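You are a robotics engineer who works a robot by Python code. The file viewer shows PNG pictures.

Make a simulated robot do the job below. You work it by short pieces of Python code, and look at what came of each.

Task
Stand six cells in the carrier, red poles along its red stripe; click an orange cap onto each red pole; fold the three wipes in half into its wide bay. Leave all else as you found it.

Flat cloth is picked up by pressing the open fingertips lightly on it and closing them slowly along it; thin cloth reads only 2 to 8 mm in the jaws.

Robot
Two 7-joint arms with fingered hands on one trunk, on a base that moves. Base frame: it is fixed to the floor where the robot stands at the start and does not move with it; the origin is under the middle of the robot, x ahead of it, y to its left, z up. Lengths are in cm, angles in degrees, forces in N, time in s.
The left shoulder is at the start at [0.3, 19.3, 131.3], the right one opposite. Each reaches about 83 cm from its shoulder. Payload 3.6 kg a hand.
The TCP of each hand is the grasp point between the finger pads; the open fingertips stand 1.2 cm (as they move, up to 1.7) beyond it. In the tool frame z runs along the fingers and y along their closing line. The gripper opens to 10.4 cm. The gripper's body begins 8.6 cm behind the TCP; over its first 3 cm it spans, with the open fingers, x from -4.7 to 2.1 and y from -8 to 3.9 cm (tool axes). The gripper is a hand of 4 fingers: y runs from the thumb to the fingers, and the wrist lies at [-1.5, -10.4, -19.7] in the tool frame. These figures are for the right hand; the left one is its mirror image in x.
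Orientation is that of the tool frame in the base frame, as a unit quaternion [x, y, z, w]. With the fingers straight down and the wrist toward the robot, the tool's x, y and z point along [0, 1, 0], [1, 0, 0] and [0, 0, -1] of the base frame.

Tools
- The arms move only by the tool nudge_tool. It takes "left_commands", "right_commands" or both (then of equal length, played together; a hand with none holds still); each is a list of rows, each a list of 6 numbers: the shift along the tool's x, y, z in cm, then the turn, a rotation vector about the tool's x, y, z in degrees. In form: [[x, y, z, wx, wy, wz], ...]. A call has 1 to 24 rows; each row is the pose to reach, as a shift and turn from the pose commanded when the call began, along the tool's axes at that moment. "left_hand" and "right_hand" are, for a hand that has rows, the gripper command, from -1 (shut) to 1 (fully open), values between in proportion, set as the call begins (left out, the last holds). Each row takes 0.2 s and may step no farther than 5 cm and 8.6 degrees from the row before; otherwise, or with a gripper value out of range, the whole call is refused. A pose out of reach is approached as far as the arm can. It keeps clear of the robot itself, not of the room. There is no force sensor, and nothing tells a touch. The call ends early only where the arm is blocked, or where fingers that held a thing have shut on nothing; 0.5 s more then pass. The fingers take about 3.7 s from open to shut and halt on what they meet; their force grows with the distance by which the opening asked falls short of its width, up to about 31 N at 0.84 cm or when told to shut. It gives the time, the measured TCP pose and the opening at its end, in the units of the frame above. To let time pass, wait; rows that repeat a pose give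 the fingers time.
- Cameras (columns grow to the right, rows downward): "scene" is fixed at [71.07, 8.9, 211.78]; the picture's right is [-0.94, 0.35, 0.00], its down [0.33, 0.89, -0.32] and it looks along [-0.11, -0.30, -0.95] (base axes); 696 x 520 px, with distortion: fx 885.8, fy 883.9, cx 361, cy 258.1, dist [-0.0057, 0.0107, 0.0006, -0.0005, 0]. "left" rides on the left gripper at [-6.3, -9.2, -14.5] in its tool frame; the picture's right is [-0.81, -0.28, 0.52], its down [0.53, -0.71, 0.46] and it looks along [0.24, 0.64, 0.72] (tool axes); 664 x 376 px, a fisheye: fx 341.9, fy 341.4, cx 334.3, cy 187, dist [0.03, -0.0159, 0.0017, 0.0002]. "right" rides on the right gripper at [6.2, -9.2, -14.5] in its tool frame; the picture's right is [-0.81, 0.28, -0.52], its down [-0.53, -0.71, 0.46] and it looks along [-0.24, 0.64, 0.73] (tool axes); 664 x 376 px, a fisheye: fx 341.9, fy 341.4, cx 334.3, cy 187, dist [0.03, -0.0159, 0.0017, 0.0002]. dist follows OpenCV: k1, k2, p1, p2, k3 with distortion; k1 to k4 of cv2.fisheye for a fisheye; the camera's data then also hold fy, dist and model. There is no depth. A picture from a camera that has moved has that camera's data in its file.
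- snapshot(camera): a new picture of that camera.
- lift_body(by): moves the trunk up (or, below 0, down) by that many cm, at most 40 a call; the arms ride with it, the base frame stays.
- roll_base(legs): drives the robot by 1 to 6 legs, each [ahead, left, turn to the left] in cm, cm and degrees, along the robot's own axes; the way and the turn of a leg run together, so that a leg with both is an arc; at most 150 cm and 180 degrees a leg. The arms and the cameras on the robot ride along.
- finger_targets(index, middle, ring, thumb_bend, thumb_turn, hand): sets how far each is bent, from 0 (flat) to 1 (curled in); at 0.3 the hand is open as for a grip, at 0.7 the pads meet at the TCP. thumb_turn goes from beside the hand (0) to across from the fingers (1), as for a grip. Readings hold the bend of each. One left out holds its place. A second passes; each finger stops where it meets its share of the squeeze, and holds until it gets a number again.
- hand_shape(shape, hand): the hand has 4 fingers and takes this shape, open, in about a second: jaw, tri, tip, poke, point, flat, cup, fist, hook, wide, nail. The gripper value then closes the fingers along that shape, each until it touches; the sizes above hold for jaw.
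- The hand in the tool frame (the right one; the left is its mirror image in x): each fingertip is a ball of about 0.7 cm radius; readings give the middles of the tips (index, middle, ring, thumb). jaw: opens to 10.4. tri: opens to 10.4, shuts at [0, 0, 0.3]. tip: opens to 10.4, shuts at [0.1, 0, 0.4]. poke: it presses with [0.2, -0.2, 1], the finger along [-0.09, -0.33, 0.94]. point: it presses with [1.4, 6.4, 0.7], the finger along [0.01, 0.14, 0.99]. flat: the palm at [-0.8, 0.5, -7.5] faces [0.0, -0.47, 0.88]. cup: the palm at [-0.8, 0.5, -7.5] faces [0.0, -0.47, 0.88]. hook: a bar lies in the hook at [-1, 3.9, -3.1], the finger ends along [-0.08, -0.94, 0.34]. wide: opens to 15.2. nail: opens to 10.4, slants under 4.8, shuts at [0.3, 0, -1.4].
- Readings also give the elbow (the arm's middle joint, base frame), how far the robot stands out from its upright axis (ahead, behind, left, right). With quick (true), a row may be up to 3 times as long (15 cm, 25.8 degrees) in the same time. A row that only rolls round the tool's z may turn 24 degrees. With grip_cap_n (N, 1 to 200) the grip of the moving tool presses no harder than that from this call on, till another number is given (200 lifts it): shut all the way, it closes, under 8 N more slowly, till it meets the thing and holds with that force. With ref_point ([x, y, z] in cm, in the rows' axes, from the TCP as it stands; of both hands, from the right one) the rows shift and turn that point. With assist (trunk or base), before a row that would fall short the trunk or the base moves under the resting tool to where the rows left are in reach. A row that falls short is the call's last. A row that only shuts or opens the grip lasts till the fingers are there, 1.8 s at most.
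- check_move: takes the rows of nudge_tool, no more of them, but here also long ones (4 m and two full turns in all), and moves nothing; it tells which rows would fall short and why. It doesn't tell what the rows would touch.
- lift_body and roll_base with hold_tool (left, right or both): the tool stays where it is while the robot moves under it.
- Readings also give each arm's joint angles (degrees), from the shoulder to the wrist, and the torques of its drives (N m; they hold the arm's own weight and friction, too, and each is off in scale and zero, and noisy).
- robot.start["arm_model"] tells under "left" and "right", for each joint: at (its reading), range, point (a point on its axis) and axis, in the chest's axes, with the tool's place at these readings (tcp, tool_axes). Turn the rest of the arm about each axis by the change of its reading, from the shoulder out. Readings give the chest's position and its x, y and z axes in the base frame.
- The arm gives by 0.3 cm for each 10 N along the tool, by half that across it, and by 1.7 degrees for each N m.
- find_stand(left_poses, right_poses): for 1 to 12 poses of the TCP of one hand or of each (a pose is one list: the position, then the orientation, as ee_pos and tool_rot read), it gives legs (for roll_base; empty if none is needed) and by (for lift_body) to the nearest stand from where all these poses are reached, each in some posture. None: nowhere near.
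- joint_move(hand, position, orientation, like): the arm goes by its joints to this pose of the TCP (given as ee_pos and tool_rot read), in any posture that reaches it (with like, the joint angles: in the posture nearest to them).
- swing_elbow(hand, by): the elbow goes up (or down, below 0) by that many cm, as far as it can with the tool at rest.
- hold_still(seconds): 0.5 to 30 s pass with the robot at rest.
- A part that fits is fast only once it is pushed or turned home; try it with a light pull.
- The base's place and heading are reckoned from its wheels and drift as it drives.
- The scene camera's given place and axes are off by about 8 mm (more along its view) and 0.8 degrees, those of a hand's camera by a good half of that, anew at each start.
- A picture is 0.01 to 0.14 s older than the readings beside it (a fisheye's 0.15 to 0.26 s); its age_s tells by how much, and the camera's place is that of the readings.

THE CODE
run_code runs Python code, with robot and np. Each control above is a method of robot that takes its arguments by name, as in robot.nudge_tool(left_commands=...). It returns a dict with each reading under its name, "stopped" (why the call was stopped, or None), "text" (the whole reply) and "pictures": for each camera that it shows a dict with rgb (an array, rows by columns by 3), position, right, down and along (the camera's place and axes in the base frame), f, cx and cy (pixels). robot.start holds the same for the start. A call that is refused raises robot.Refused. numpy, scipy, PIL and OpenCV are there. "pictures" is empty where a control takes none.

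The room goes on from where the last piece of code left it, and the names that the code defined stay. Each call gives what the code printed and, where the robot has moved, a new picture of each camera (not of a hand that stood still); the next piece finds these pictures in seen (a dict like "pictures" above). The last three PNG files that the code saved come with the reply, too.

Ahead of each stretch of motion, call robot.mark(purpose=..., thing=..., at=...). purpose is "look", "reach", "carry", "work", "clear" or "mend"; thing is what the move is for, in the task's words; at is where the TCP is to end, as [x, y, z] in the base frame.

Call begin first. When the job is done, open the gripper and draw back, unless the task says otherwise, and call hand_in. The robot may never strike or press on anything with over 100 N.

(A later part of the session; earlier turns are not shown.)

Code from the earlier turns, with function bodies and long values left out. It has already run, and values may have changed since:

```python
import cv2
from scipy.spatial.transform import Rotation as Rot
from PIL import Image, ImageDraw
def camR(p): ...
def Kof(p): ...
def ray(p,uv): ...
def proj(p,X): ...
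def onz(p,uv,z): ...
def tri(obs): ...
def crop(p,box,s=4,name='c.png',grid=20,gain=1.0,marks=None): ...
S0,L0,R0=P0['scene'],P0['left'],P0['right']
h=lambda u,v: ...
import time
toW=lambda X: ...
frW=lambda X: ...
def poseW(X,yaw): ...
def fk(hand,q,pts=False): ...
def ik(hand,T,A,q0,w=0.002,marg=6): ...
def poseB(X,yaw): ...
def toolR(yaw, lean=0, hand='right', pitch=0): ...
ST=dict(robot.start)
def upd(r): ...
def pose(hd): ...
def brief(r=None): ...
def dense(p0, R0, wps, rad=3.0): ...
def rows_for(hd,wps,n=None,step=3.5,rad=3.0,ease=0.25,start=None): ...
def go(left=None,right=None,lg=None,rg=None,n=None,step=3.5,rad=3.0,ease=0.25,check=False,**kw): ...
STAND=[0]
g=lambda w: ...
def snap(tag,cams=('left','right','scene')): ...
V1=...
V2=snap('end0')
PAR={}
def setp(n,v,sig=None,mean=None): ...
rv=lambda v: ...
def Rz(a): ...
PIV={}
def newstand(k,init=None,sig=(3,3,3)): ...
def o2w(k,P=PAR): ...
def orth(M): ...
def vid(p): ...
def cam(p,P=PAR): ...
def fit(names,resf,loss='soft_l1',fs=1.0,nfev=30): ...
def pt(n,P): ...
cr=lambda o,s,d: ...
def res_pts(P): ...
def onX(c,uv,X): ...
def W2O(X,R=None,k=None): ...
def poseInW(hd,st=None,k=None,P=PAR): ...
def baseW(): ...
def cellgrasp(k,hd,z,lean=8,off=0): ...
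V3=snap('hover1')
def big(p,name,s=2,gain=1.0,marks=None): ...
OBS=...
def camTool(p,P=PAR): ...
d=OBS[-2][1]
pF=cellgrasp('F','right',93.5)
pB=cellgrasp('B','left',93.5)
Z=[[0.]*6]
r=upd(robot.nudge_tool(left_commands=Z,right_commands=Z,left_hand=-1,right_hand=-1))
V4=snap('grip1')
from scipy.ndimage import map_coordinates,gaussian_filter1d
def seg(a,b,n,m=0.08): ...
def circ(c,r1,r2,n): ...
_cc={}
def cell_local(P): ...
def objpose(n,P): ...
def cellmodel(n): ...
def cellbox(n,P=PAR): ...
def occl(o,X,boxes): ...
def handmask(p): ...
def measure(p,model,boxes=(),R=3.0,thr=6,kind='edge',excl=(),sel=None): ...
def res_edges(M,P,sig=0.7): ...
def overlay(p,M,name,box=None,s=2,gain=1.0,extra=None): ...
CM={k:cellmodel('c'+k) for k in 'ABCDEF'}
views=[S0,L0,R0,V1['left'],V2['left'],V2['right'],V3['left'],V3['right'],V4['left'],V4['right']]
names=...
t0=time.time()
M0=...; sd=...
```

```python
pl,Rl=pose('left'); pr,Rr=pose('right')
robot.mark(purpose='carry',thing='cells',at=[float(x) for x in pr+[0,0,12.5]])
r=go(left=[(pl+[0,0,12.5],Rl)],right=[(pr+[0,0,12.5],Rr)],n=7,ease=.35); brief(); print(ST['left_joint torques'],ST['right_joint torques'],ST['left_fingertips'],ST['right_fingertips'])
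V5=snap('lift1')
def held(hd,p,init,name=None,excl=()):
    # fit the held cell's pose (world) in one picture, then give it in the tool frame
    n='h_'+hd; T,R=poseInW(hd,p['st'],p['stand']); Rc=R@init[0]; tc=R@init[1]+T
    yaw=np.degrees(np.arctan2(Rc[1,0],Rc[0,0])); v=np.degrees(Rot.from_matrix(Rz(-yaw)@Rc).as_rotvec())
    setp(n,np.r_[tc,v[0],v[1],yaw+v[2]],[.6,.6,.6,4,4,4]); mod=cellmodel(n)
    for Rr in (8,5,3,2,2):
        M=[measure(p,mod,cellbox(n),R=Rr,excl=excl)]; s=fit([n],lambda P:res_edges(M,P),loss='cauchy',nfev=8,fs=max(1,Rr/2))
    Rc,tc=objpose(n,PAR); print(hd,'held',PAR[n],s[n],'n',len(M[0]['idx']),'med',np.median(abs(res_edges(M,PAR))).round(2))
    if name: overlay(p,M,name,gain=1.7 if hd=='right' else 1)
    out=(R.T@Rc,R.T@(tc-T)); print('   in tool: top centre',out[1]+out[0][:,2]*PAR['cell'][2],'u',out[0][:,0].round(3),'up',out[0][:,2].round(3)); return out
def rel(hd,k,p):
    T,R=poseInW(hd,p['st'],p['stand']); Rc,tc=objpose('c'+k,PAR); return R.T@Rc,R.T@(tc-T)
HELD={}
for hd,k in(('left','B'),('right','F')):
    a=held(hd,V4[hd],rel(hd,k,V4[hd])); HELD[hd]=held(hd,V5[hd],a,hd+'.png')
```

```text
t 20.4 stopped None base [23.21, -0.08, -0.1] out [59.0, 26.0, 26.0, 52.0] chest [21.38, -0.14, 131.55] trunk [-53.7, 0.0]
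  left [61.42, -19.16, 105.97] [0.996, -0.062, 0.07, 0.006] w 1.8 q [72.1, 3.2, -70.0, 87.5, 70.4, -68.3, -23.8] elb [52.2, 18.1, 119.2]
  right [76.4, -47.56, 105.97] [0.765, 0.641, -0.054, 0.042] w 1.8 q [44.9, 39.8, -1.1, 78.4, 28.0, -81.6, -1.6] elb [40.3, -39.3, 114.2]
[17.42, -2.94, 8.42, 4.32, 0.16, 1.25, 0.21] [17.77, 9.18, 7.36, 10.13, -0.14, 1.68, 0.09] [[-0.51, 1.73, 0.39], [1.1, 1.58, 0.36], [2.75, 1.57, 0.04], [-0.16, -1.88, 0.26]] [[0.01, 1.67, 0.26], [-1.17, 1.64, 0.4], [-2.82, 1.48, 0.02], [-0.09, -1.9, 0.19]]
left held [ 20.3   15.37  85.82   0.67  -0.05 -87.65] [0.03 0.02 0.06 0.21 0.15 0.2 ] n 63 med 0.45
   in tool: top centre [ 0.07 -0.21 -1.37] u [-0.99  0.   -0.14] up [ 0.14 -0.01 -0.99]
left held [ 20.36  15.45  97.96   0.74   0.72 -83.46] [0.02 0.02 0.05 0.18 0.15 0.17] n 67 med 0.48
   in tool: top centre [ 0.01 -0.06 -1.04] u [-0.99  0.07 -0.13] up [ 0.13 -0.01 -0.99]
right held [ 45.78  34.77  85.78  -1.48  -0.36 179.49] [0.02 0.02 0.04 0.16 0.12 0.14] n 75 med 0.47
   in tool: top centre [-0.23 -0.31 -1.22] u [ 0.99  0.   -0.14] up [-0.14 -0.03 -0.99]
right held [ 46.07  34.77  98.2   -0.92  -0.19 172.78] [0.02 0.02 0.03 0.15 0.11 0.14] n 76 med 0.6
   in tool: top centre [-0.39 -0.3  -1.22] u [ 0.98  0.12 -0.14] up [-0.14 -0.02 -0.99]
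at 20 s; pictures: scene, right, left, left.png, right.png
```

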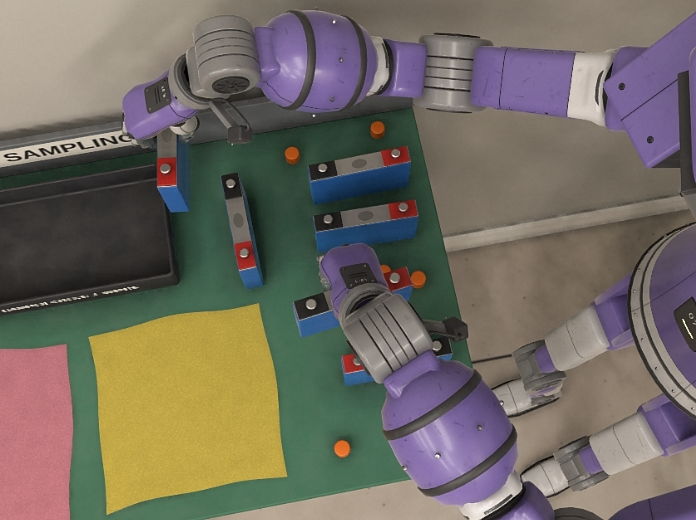

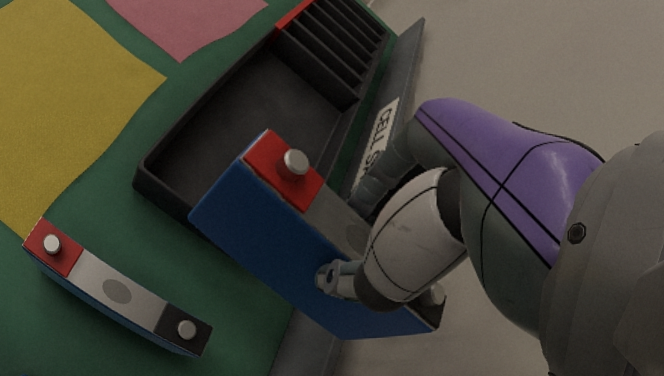

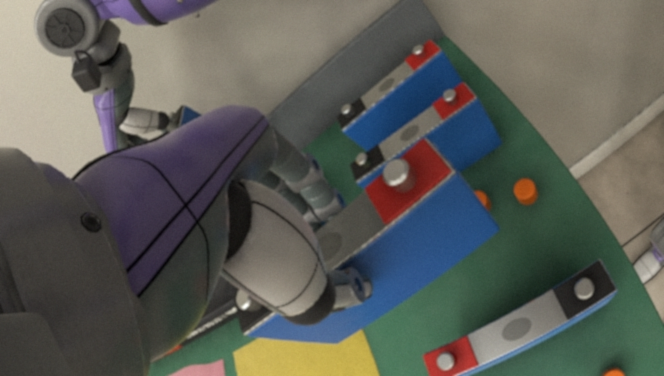

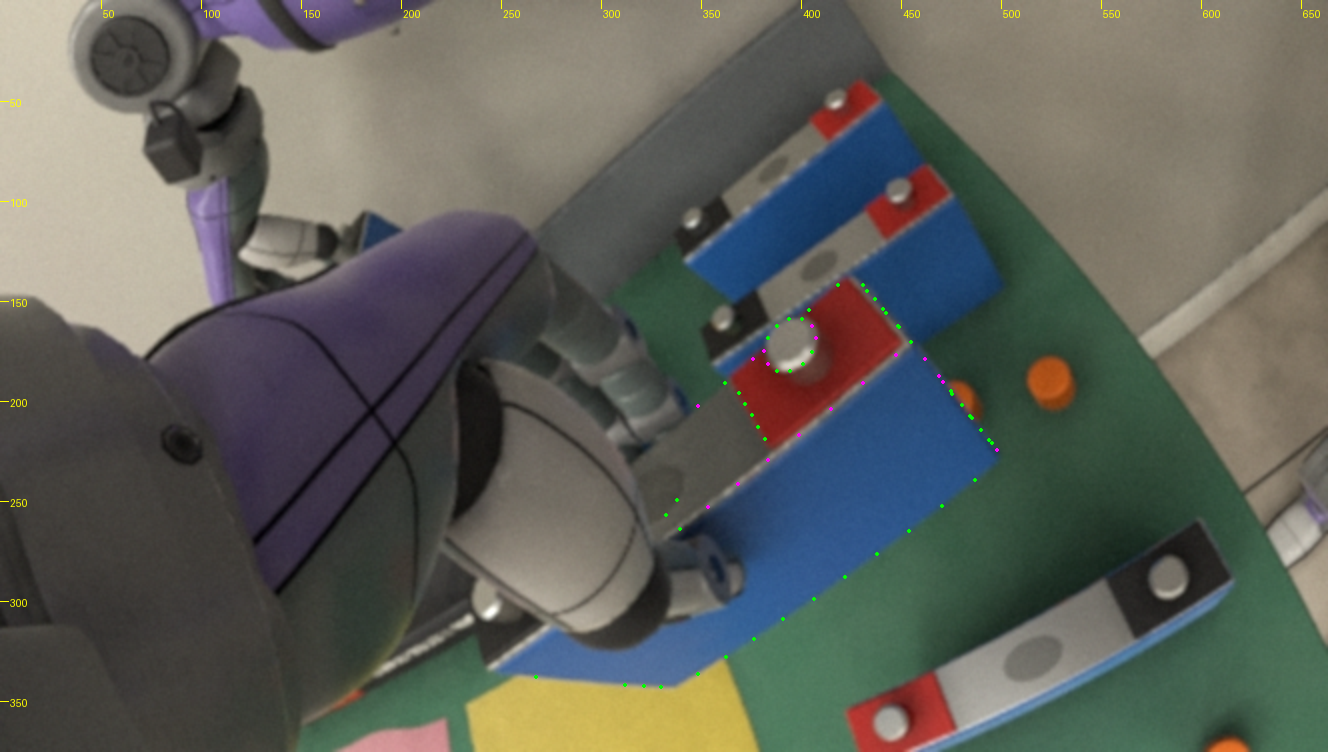

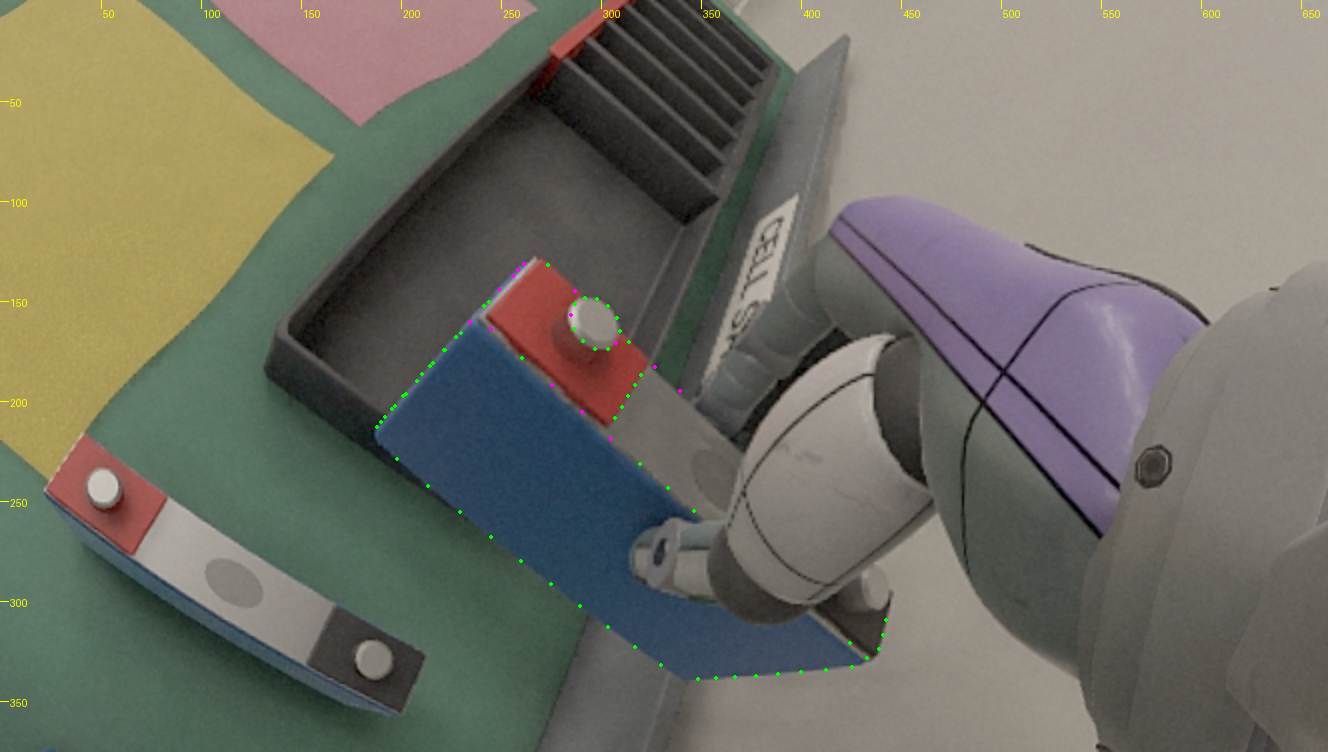

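```python
def tool_for(hd,Rc,tc):
    Rh,th_=HELD[hd]; R=Rc@Rh.T; return tc-R@th_,R
def relB(X,yaw=0):
    b=ST['robot x, y, heading']; return Rz(b[2])@np.array(X,float)+[b[0],b[1],0],Rz(b[2]+yaw)
X,R_=relB((54,-11.75,102),180); tr=tool_for('right',R_,X)
X,R_=relB((54,11.75,102),180); tl=tool_for('left',R_,X)
print(tr,tl)
r=go(left=[tl],right=[tr],check=True,n=18)
if 'every row' in r['text']:
    robot.mark(purpose='carry',thing='cells',at=[float(x) for x in tr[0]])
    go(left=[tl],right=[tr],n=18); brief(); print(ST['left_fingertips'],ST['right_fingertips'])
    V6=snap('carry1')
    for hd in('left','right'): HELD[hd]=held(hd,V6[hd],HELD[hd])
```

```text
(array([ 76.94, -11.68, 109.77]), array([[-0.98, -0.11,  0.14],
       [-0.11,  0.99, -0.01],
       [-0.14, -0.02, -0.99]])) (array([ 77.35,  11.52, 110.01]), array([[ 0.99, -0.08,  0.13],
       [-0.08, -1.  , -0.  ],
       [ 0.13, -0.01, -0.99]]))
18 rows: every row is in reach
left fingertips at the last pose, as now bent (base frame): [[76.8, 9.8, 109.5], [78.4, 9.8, 109.7], [79.9, 9.7, 110.3], [77.4, 13.4, 109.7]]
right fingertips at the last pose, as now bent (base frame): [[76.6, -9.9, 109.3], [77.8, -9.9, 109.4], [79.4, -9.8, 110.0], [77.1, -13.5, 109.5]]
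t 24.5 stopped None base [23.21, -0.08, -0.1] out [59.0, 26.0, 40.0, 34.0] chest [21.39, -0.09, 131.55] trunk [-53.7, 0.0]
  left [77.38, 11.5, 110.02] [0.997, -0.039, 0.063, -0.001] w 1.76 q [77.9, 29.1, -54.7, 64.5, 94.3, -84.0, -67.6] elb [50.8, 32.2, 123.8]
  right [76.81, -11.63, 109.62] [-0.057, 0.996, -0.008, 0.069] w 1.8 q [66.3, 17.0, -24.4, 66.2, 68.3, -101.4, -71.2] elb [50.6, -27.4, 118.3]
[[-0.51, 1.73, 0.39], [1.05, 1.74, 0.39], [2.75, 1.57, 0.04], [-0.01, -1.9, 0.23]] [[0.01, 1.57, 0.29], [-1.33, 1.65, 0.31], [-2.91, 1.52, -0.05], [-0.3, -1.91, 0.22]]
left held [-12.68  26.1  102.29   0.94   0.31 -83.19] [0.03 0.02 0.07 0.18 0.16 0.18] n 68 med 0.64
   in tool: top centre [ 0.07 -0.28 -1.3 ] u [-0.99  0.03 -0.12] up [ 0.12 -0.02 -0.99]
right held [ 10.61  29.68 101.72   0.43  -1.25 -79.73] [0.03 0.02 0.04 0.18 0.14 0.15] n 68 med 1.04
   in tool: top centre [-0.55 -0.3  -1.06] u [ 0.98  0.1  -0.16] up [-0.16 -0.02 -0.99]
at 25 s; pictures: scene, right, left
```

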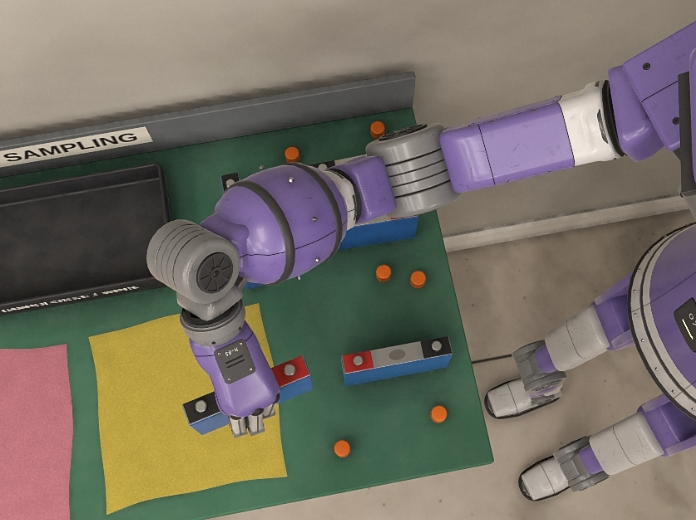

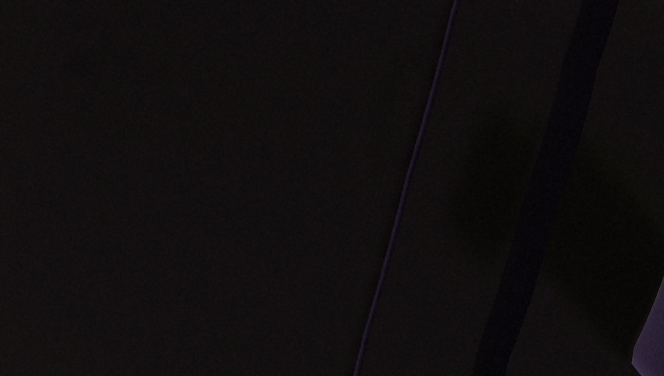

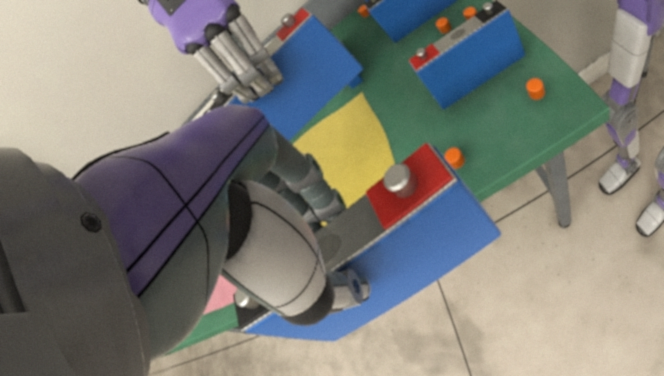

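```python
def legto(b0,b1):
    d=Rz(-b0[2])[:2,:2]@(np.array(b1[:2],float)-b0[:2]); dth=(b1[2]-b0[2]+180)%360-180; t=np.radians(dth)
    V=np.eye(2) if abs(t)<1e-6 else np.array([[np.sin(t)/t,-(1-np.cos(t))/t],[(1-np.cos(t))/t,np.sin(t)/t]])
    return [float(round(x,2)) for x in np.r_[np.linalg.solve(V,d),dth]]
def drive(targets,sig=(3,3,2),**kw):
    b=baseW(); legs=[]
    for t in targets: legs.append(legto(b,t)); b=np.array(t,float)
    Rm,tm=o2w(STAND[0]); r=upd(robot.roll_base(legs=legs,**kw)); print('legs',legs,'stopped',r['stopped'])
    k=max(PIV)+1; piv=np.r_[ST['robot x, y, heading'][:2],0.]; s=PAR[f's{STAND[0]}']
    w=frW(Rm@piv+tm)-piv; newstand(k,[w[0],w[1],s[2]],sig); STAND[0]=k; return r
b=baseW(); b1=np.r_[b[:2]+Rz(b[2])[:2,1]*38,b[2]]; print(b,b1)
robot.mark(purpose='carry',thing='cells',at=[float(x) for x in W2O((24,72.7,110))])
drive([b1,(-30,84.5,0)]); brief(); print(baseW(),ST['left_fingertips'],ST['right_fingertips'])
V7=snap('front0'); big(V7['left'],'left.png')
```

```text
[  7.79 -25.37  99.37] [-29.71 -31.56  99.37]
legs [[-0.0, 38.0, 0.0], [100.43, 85.65, -99.37]] stopped None
t 36.2 stopped None base [138.3, 17.71, -101.3] out [59.0, 26.0, 40.0, 34.0] chest [138.63, 19.75, 131.55] trunk [-53.6, 0.0]
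  left [139.38, -37.43, 110.0] [-0.605, 0.794, -0.041, -0.048] w 1.72 q [77.9, 29.2, -54.7, 64.5, 94.3, -84.0, -67.6] elb [164.8, -15.3, 123.7]
  right [116.77, -32.53, 109.64] [0.731, 0.678, -0.059, 0.038] w 1.84 q [66.5, 16.9, -24.4, 65.9, 68.3, -101.3, -71.5] elb [106.3, -3.8, 118.4]
[-28.71  85.22  -1.83] [[-0.65, 1.61, 0.44], [1.05, 1.74, 0.39], [2.72, 1.61, 0.06], [-0.01, -1.9, 0.23]] [[0.01, 1.57, 0.29], [-1.33, 1.65, 0.31], [-2.91, 1.52, -0.05], [-0.3, -1.91, 0.22]]
at 36 s; pictures: scene, right, left, left.png
```

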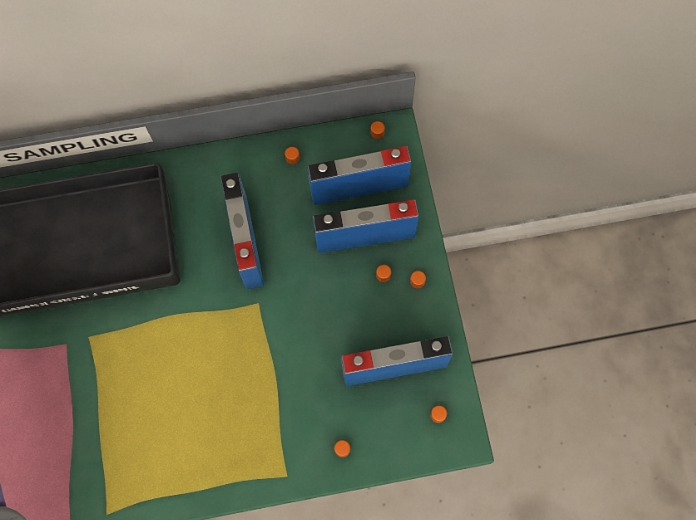

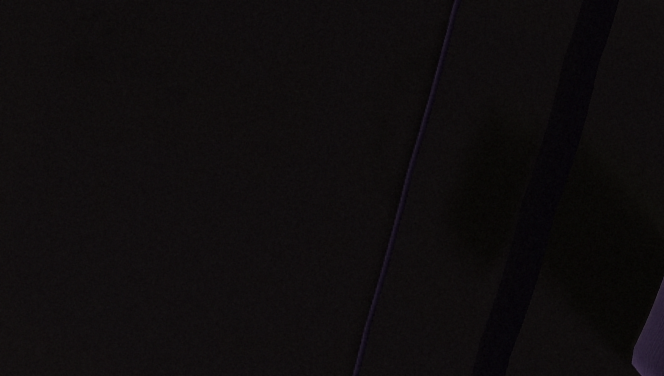

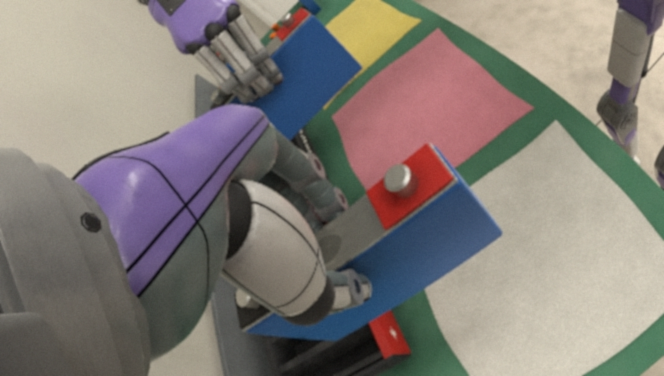

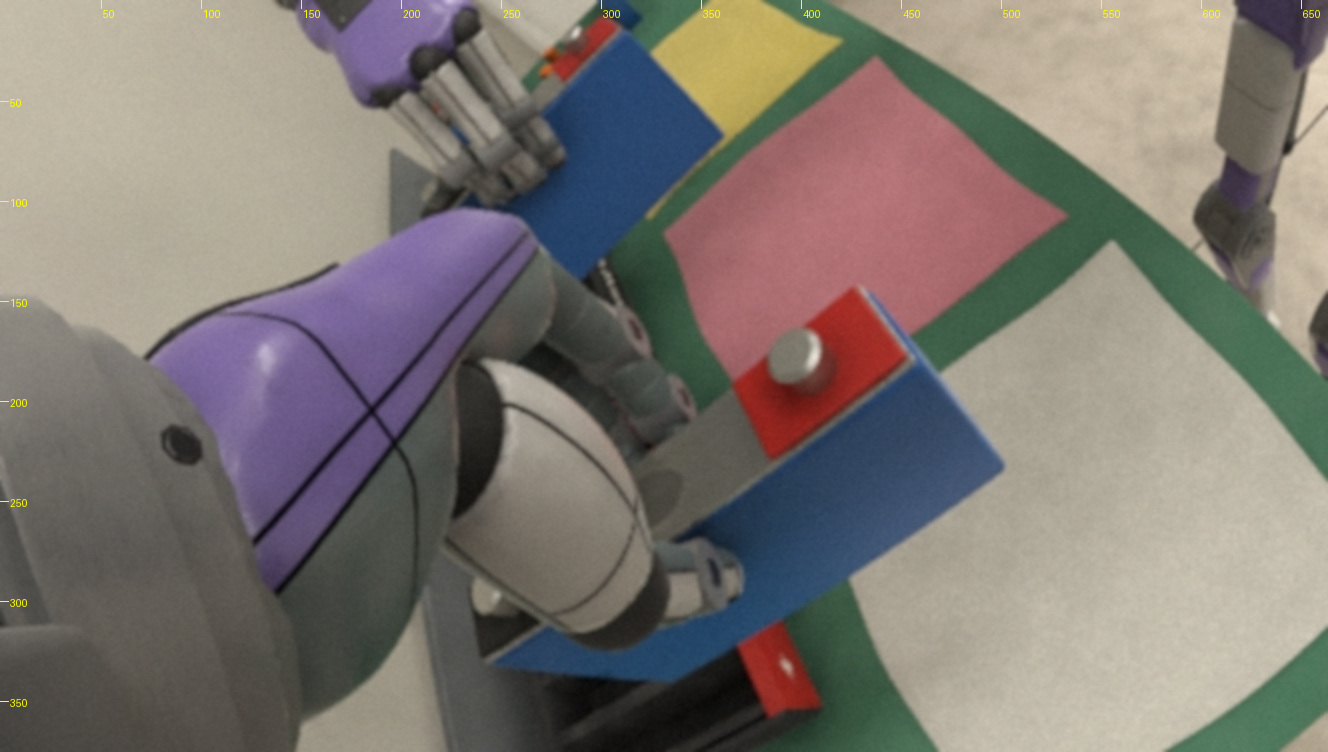

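```python
crop(V5['right'],(250,0,410,125),s=8,gain=2.2,name='c.png')
crop(V7['left'],(230,290,430,376),s=7,gain=2.0,name='c2.png')
c5,c4,c3,c2=[cam(V['right']) for V in (V5,V4,V3,V2)]
print(tri([(c5,(276,25.5)),(c2,(387.5,48))]))
print(tri([(c5,(342,112)),(c3,(367,92)),(c4,(398,70))]))
print(tri([(c5,(358,100)),(c3,(386,77)),(c4,(418,53))]))
print(tri([(c5,(389,34)),(c3,(408,18)),(c2,(459,60))]))
```

```text
(array([33.16, 71.32, 89.74]), [0.06, 0.06])
(array([50.29, 69.24, 86.7 ]), [0.03, 0.07, 0.04])
(array([50.1 , 68.66, 90.98]), [0.13, 0.16, 0.2])
(array([49.95, 93.09, 92.28]), [0.38, 0.37, 0.69])
at 36 s; pictures: c.png, c2.png
```

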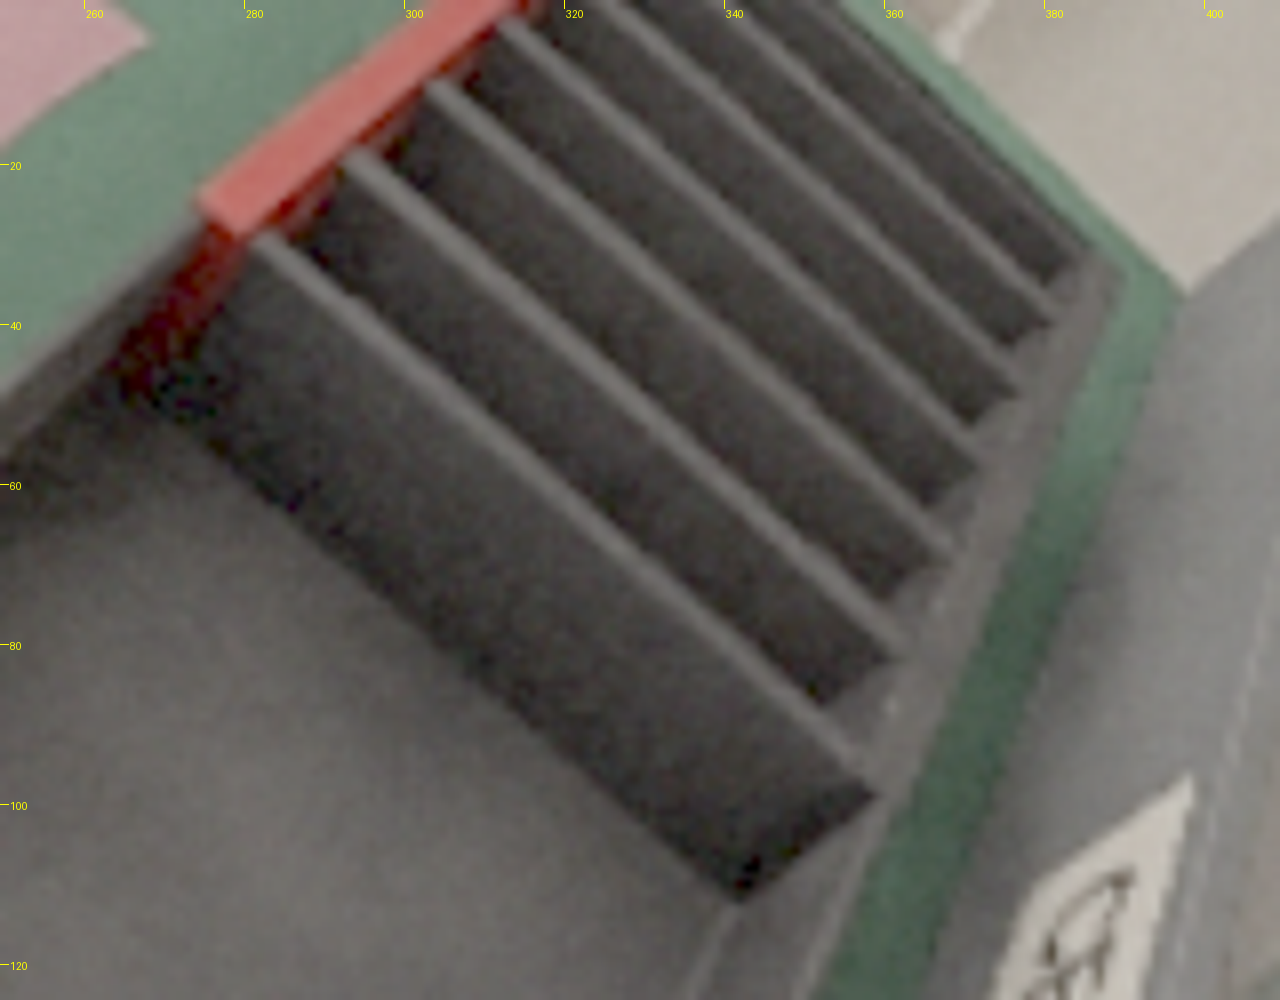

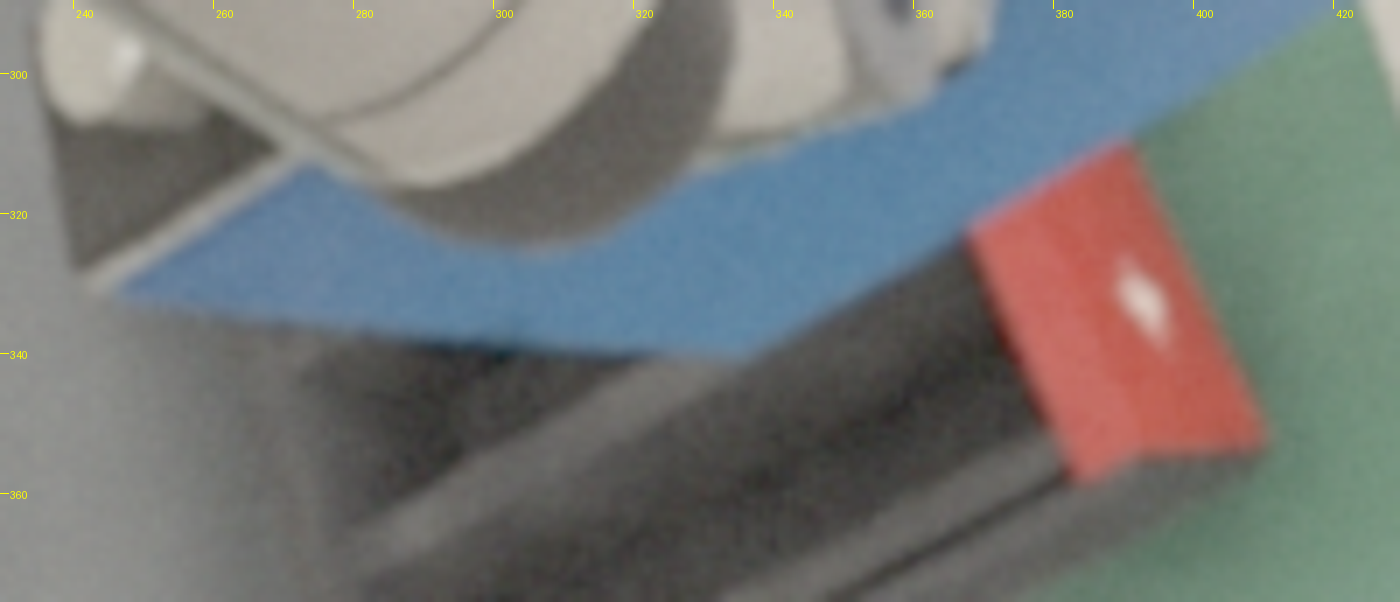

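```python
cS=cam(S0); zt=PAR['zt'][0]
setp('y3',onz(cS,h(214,1029),zt+.15)[:2]); setp('yp1',onz(cS,h(133,689),zt+.15)[:2]); setp('yp2',onz(c2,(376,36),zt+.15)[:2]); setp('yw1',onz(c2,(380,29.5),zt+.15)[:2])
OBS[0][1].update(y3=h(214,1029),yp1=h(133,689))
OBS[3][1].update(yp1=(328,65.5),yp2=(376,36),yw1=(380,29.5))
OBS.append((V5['right'],dict(yp1=h(359,126),yp2=(268,4),y4=h(334,155))))
OBS.append((V7['left'],dict(y3=h(843,40),y4=h(647,219),yp1=h(664,234))))
c7=cam(V7['left'])
print([onz(c7,uv,zt) for uv in [h(843,40),h(647,219),h(664,234),h(877,56),h(1067,214),h(1113,239),(411,352)]],PAR['y3'],PAR['y4'],PAR['yp1'])
print(onz(c7,(384,359),90.5),onz(c7,(392,354.5),90.5))
print('edge',[onz(c7,uv,zt) for uv in [h(860,10),h(1100,172),h(1320,385)]],onz(cS,h(987,922),zt),onz(cS,h(400,1037),zt))
for z in (90,90.5): print(z,[onz(c5,uv,z)[:2] for uv in [(274,23.5),(278,28),(281,29.5),(283.5,28),(292,19),(295,17.3),(302,10),(304.5,8.8),(354,97),(355,93),(390,34)]])
```

```text
[array([ 2.18, 51.96, 85.59]), array([27.6 , 50.94, 85.59]), array([27.07, 54.57, 85.59]), array([ 1.96, 57.15, 85.59]), array([ 4.26, 81.77, 85.59]), array([ 3.66, 85.37, 85.59]), array([34.72, 96.32, 85.59])] [ 2.23 53.17] [27.38 53.  ] [26.92 56.25]
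[35.77 96.5  90.5 ] [34.68 96.55 90.5 ]
edge [array([-1.56, 50.2 , 85.59]), array([ 0.38, 81.26, 85.59]), array([  1.81, 100.66,  85.59])] [-1.32 -0.02 85.59] [-0.8  40.9  85.59]
90 [array([32.82, 70.95]), array([33.76, 70.69]), array([34.26, 70.9 ]), array([34.36, 71.68]), array([34.25, 75.47]), array([34.38, 76.53]), array([34.28, 80.08]), array([34.43, 81.03]), array([49.78, 69.88]), array([49.66, 70.95]), array([51.68, 99.93])]
90.5 [array([32.9 , 70.18]), array([33.83, 69.92]), array([34.31, 70.12]), array([34.41, 70.89]), array([34.3 , 74.61]), array([34.44, 75.66]), array([34.34, 79.15]), array([34.48, 80.08]), array([49.57, 69.12]), array([49.45, 70.17]), array([51.44, 98.66])]
at 36 s; pictures: none, as the robot has not moved
```

```python
setp('car',[32.8,39.4,0.],[1,1,1]); 
#          D    Lc   Hc  ys   pitch wd  Hd   sx0  sx1  Hs
setp('card',[18.3,60.0,4.8,31.0,4.62,1.0,4.6,0.0,1.05,4.9],[1,2,.5,1,.2,.3,.5,.3,.3,.5])
def car_edges(P):
    D,Lc,Hc,ys,pi,wd,Hd,sx0,sx1,Hs=P['card']; y0=ys-wd/2; y1=ys+6*pi+wd/2
    E=[seg((0,1,0),(0,y0,0),14),seg((1,0,0),(D-1,0,0),8),seg((D,1,Hc-.1),(D,Lc-1,Hc-.1),24,.02),seg((1,Lc,0),(D-1,Lc,0),8),seg((1,Lc,Hc-.1),(D-1,Lc,Hc-.1),8),
       seg((sx1,y0,Hs),(sx1,y1,Hs),30,.02),seg((sx0,y0,Hs),(sx0,y1,Hs),30,.02),seg((sx0,y0,0),(sx0,y1,0),30,.02),
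       seg((sx0,y0,Hs),(sx1,y0,Hs),2,.3),seg((sx0,y1,Hs),(sx1,y1,Hs),2,.3),seg((sx0,y1,0),(sx0,y1,Hs),5,.15),seg((sx0,y0,0),(sx0,y0,Hs),5,.15),seg((0,1,Hc-.1),(0,y0,Hc-.1),14)]
    for k in range(7):
        for s in(-1,1): E.append(seg((sx1+.7,ys+k*pi+s*wd/2,Hd),(D-2,ys+k*pi+s*wd/2,Hd),12,.02))
    return np.vstack([e[0] for e in E]),np.vstack([e[1] for e in E])
_ce={}
def carmodel(P):
    key=tuple(P['card'])
    if key not in _ce:
        if len(_ce)>100: _ce.clear()
        _ce[key]=car_edges(P)
    X,T=_ce[key]; R,t=objpose('car',P); return X@R.T+t,T@R.T
def carbox(P=PAR):
    D,Lc,Hc,ys,pi,wd,Hd,sx0,sx1,Hs=P['card']; R,t=objpose('car',P); B=[]
    def bx(a,b): a=np.array(a)+.06;b=np.array(b)-.06; B.append((R,t+R@((a+b)/2),(b-a)/2))
    bx((0,0,0),(.6,Lc,Hc-.15)); bx((D-.6,0,0),(D,Lc,Hc-.15)); bx((0,0,0),(D,.6,Hc-.15)); bx((0,Lc-.5,0),(D,Lc,Hc-.15)); bx((sx0,ys-wd/2,0),(sx1,ys+6*pi+wd/2,Hs))
    for k in range(7): bx((sx1,ys+k*pi-wd/2,0),(D-.6,ys+k*pi+wd/2,Hd))
    return B
def heldbox(p,hd,H=None,infl=.25):
    T,R=poseInW(hd,p['st'],p['stand']); Rh,th_=H or HELD[hd]; Rc=R@Rh; L,Tk,Hh=PAR['cell']
    return [(Rc,T+R@th_+Rc[:,2]*(Hh/2+.3),np.array([L,Tk,Hh+.6])/2+infl)]
names2=['s2','y3','yp1','yp2','yw1']+[f"v{vid(p)}" for p in (V5['right'],V7['left'])]
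# stand first, from the wipe corners and the stripe's end
def stripe_res(P):
    D,Lc,Hc,ys,pi,wd,Hd,sx0,sx1,Hs=P['card']; R,t=objpose('car',P); y1=ys+6*pi+wd/2
    X=np.array([(sx1,y1,Hs),(sx0,y1,Hs),(sx0,y1,0)])@R.T+t
    return (proj(cam(V7['left'],P),X)-np.array([(384,359),(392,354.5),(411,352)])).ravel()/.7
fit(names2,lambda P:np.r_[res_pts(P),stripe_res(P)]); print(PAR['s2'],baseW(),stripe_res(PAR))
cviews=[S0,R0,V2['right'],V3['right'],V4['right'],V5['right'],V7['left']]
def boxes_for(p):
    B=carbox()
    if p['tag'] in('start','end0','hover1','grip1'): B+=sum([cellbox('c'+k) for k in 'ABCDEF'],[])
    else: B+=heldbox(p,'left')+heldbox(p,'right')
    return B
V7['left']['excl']=[(130,0,290,110)]
for Rr in (4,3,2,2):
    M1=[m for p in cviews for m in [measure(p,carmodel,boxes_for(p),R=Rr,thr=4)] if m]
    sd=fit(['car','card']+names2,lambda P:np.r_[res_edges(M1,P),res_pts(P)*.5,stripe_res(P)],loss='cauchy',nfev=8)
print(PAR['car'],PAR['card'],sd['card'],PAR['s2'],baseW())
overlay(V5['right'],M1,'right.png',box=(110,0,410,200),s=4,gain=2); overlay(V7['left'],M1,'left.png',box=(230,270,430,376),s=6,gain=1.8); overlay(V2['right'],M1,'c.png',box=(300,0,500,170),s=6,gain=2)
```

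```text
[-0.19  1.54  2.29] [-30.12  84.83   0.44] [ 0.   -0.47 -0.39 -0.24  1.13  1.85]
[32.83 39.78 -1.18] [17.56 59.47  4.98 30.64  4.62  0.99  4.9  -0.55  0.62  4.81] [0.05 0.24 0.06 0.11 0.01 0.03 0.04 0.03 0.03 0.07] [1.06 0.88 1.1 ] [-29.68  86.17  -0.75]
at 36 s; pictures: right.png, left.png, c.png
```

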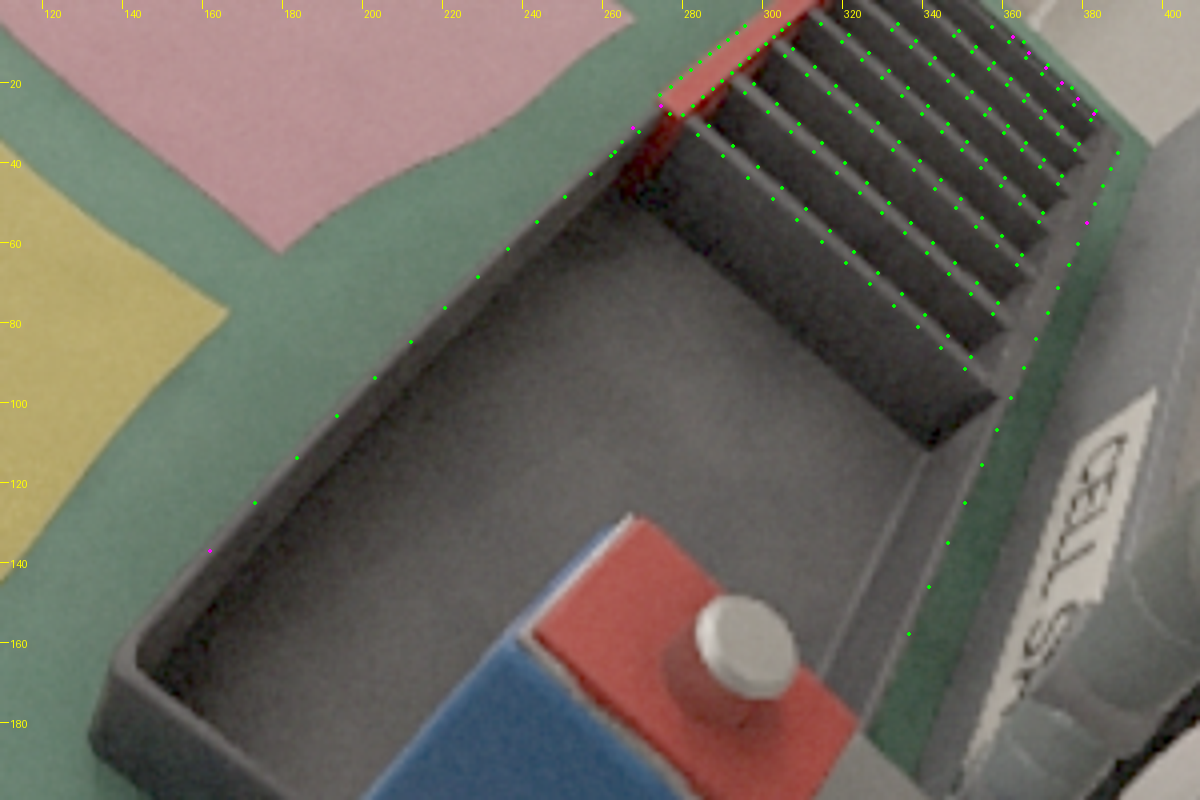

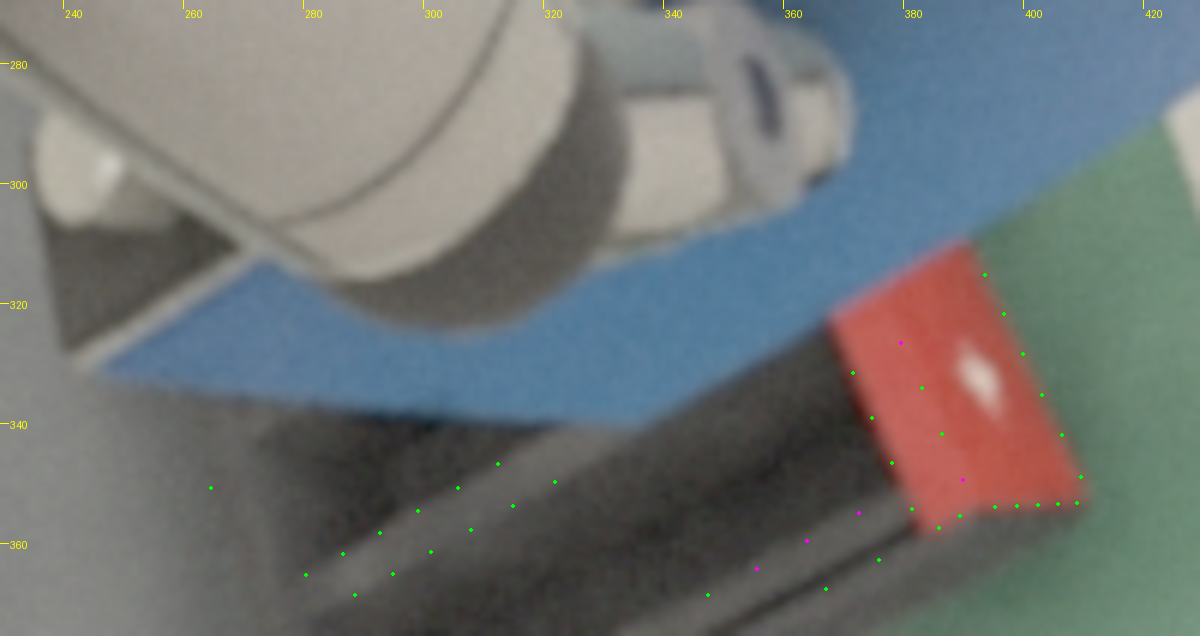

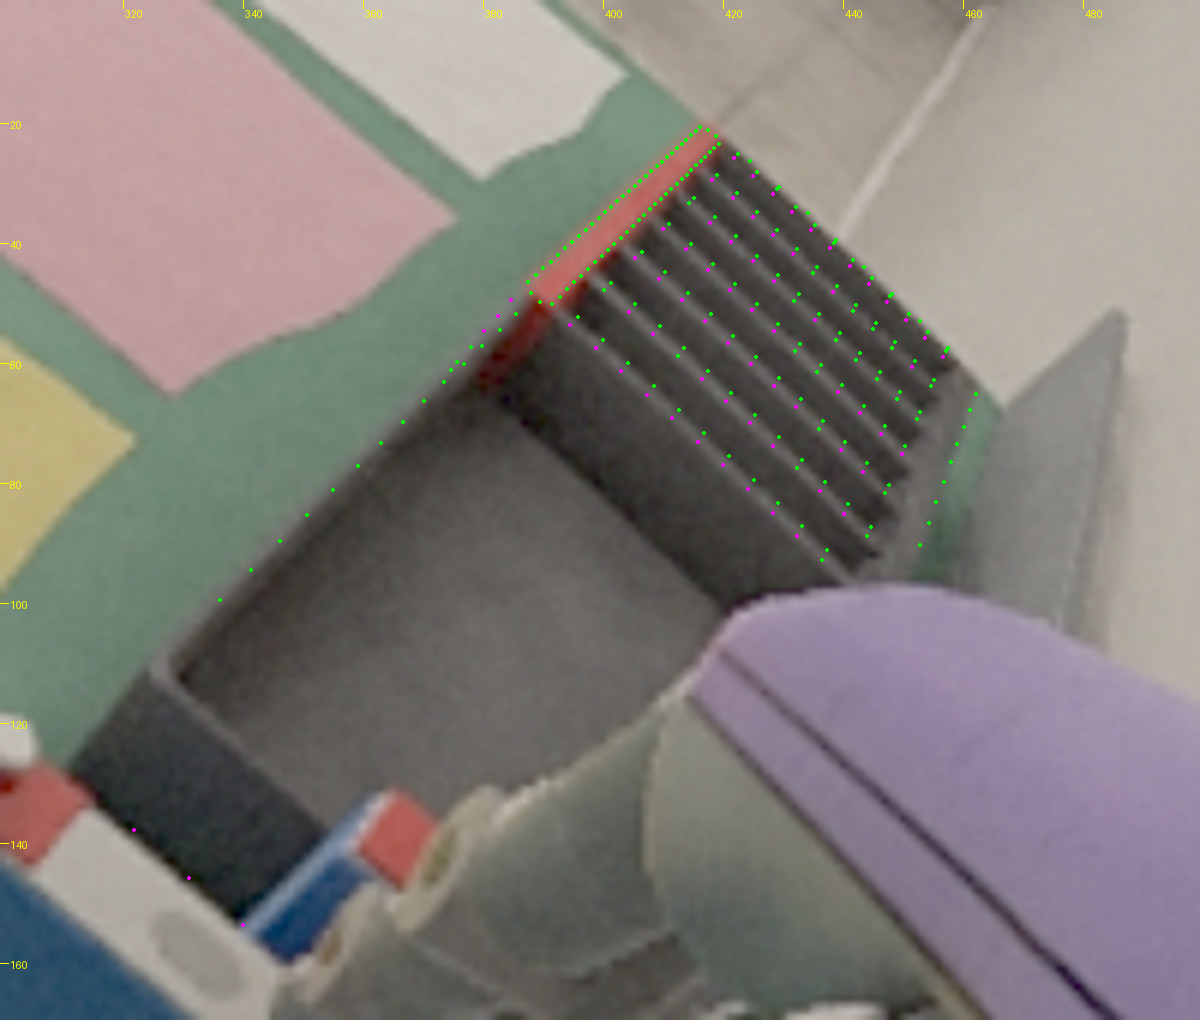

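```python
def slot(k,dx=0,dy=0,z=0,P=PAR):
    D,Lc,Hc,ys,pi,wd,Hd,sx0,sx1,Hs=P['card']; R,t=objpose('car',P)
    return R@Rz(180),t+R@np.array([8.75+dx,ys+pi*(k-.5)+dy,z])
print(slot(1)[1],slot(6)[1])
robot.mark(purpose='carry',thing='cells',at=[float(x) for x in W2O(slot(1,z=24)[1])])
drive([(-13.5,85.2,-1.2)],sig=(.7,.7,.7)); brief(); print(baseW())
V8=snap('front1',('left','right'))
```

```text
[42.26 72.54 85.59] [42.73 95.63 85.59]
legs [[16.19, -0.69, -0.45]] stopped None
t 38.2 stopped None base [134.03, 1.86, -101.4] out [59.0, 26.0, 40.0, 34.0] chest [134.66, 3.82, 131.55] trunk [-53.6, 0.0]
  left [134.99, -53.38, 110.04] [-0.602, 0.796, -0.041, -0.048] w 1.72 q [77.9, 29.2, -54.7, 64.5, 94.3, -84.0, -67.6] elb [160.5, -31.4, 123.8]
  right [112.4, -48.31, 109.68] [0.734, 0.676, -0.06, 0.038] w 1.84 q [66.5, 16.9, -24.4, 65.9, 68.3, -101.3, -71.5] elb [102.2, -19.5, 118.4]
[-13.31  84.87  -0.85]
at 38 s; pictures: scene, right, left
```

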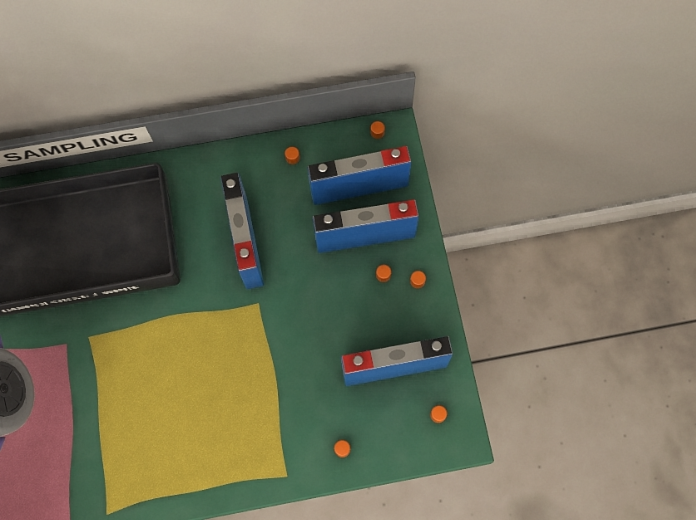

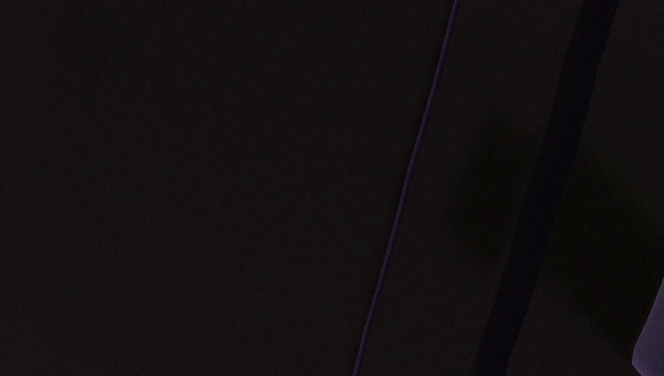

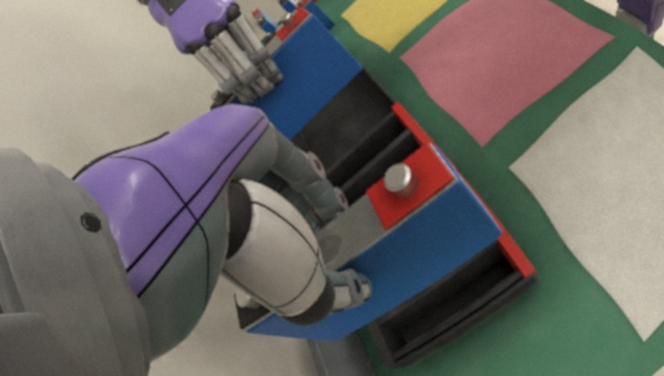

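```python
def locate(views,extra_names=(),Rs=(8,5,3,2,2),boxf=None,show=True,models=None,extra=None):
    k=f's{STAND[0]}'; nm=[k]+list(extra_names)+[f'v{vid(p)}' for p in views if p['cam']!='scene']
    for Rr in Rs:
        M=[m for p in views for mod,thr in (models or [(carmodel,4)]) for m in [measure(p,mod,(boxf or boxes_now)(p),R=Rr,thr=thr)] if m]
        s=fit(nm,(lambda P:res_edges(M,P)) if extra is None else (lambda P:np.r_[res_edges(M,P),extra(P)]),loss='cauchy',nfev=8,fs=max(1,Rr/2))
    e=res_edges(M,PAR); print('stand',PAR[k],s[k],'base',baseW(),'n',len(e),'med px',(np.median(abs(e))*.7).round(2))
    return M
PLACED=[]
def boxes_now(p):
    B=carbox()+sum([cellbox('c'+k) for k in 'ABCDEF' if k not in INHAND.values()],[])
    for hd in INHAND: B+=heldbox(p,hd)
    return B
INHAND={'left':'B','right':'F'}
V8['left']['excl']=[(130,0,290,110)]
M2=locate([V8['left']]); overlay(V8['left'],M2,'left.png',box=(280,60,560,376),s=4,gain=1.8)
HELD['left']=held('left',V8['left'],HELD['left'],'c.png')
def tslot(hd,k,z,dx=0,dy=0):
    Rc,tc=slot(k,dx,dy,z); t,R=tool_for(hd,Rc,tc); return W2O(t,R)
go(left=[tslot('left',6,7),tslot('left',6,0.6)],right=[tslot('right',1,7),tslot('right',1,.6)],check=True);
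def ikO(hd,T,R,q0=None):
    C=np.array(ST['chest position']); CA=np.array(ST['chest axes']).T
    q,e=ik(hd,CA.T@(T-C),CA.T@R,np.array(ST[hd+'_joint angles'] if q0 is None else q0,float)); return q.round(0),round(e,2),CA@fk(hd,q,True)[2][3]+C
for z in(7,.6): print(ikO('right',*tslot('right',1,z)),ikO('left',*tslot('left',6,z)))
```

```text
stand [1.44 0.43 1.23] [0.09 0.06 0.09] base [-12.96  85.    -0.72] n 130 med px 0.32
left held [ 41.1   96.4  102.71   1.49   0.32 176.61] [0.02 0.03 0.06 0.19 0.15 0.2 ] n 63 med 0.43
   in tool: top centre [ 0.1  -0.46 -1.7 ] u [-0.99  0.03 -0.12] up [ 0.12 -0.03 -0.99]
7 rows: every row is in reach
left fingertips at the last pose, as now bent (base frame): [[132.3, -54.0, 93.1], [131.9, -55.6, 93.3], [131.5, -57.2, 93.9], [135.5, -55.4, 93.4]]
right fingertips at the last pose, as now bent (base frame): [[113.5, -50.0, 93.9], [113.3, -51.2, 94.1], [113.2, -52.8, 94.7], [110.0, -49.9, 94.1]]
(array([ 61.,  16., -26.,  57.,  65., -90., -81.]), np.float64(0.0), array([103.11, -18.48, 115.64])) (array([ 72.,  23., -58.,  53.,  90., -75., -76.]), np.float64(0.0), array([157.45, -30.98, 120.29]))
(array([ 58.,  14., -27.,  49.,  65., -84., -89.]), np.float64(0.0), array([104.25, -18.16, 114.35])) (array([ 68.,  19., -58.,  43.,  90., -71., -84.]), np.float64(0.0), array([155.38, -30.34, 118.2 ]))
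at 38 s; pictures: scene, left.png, c.png
```

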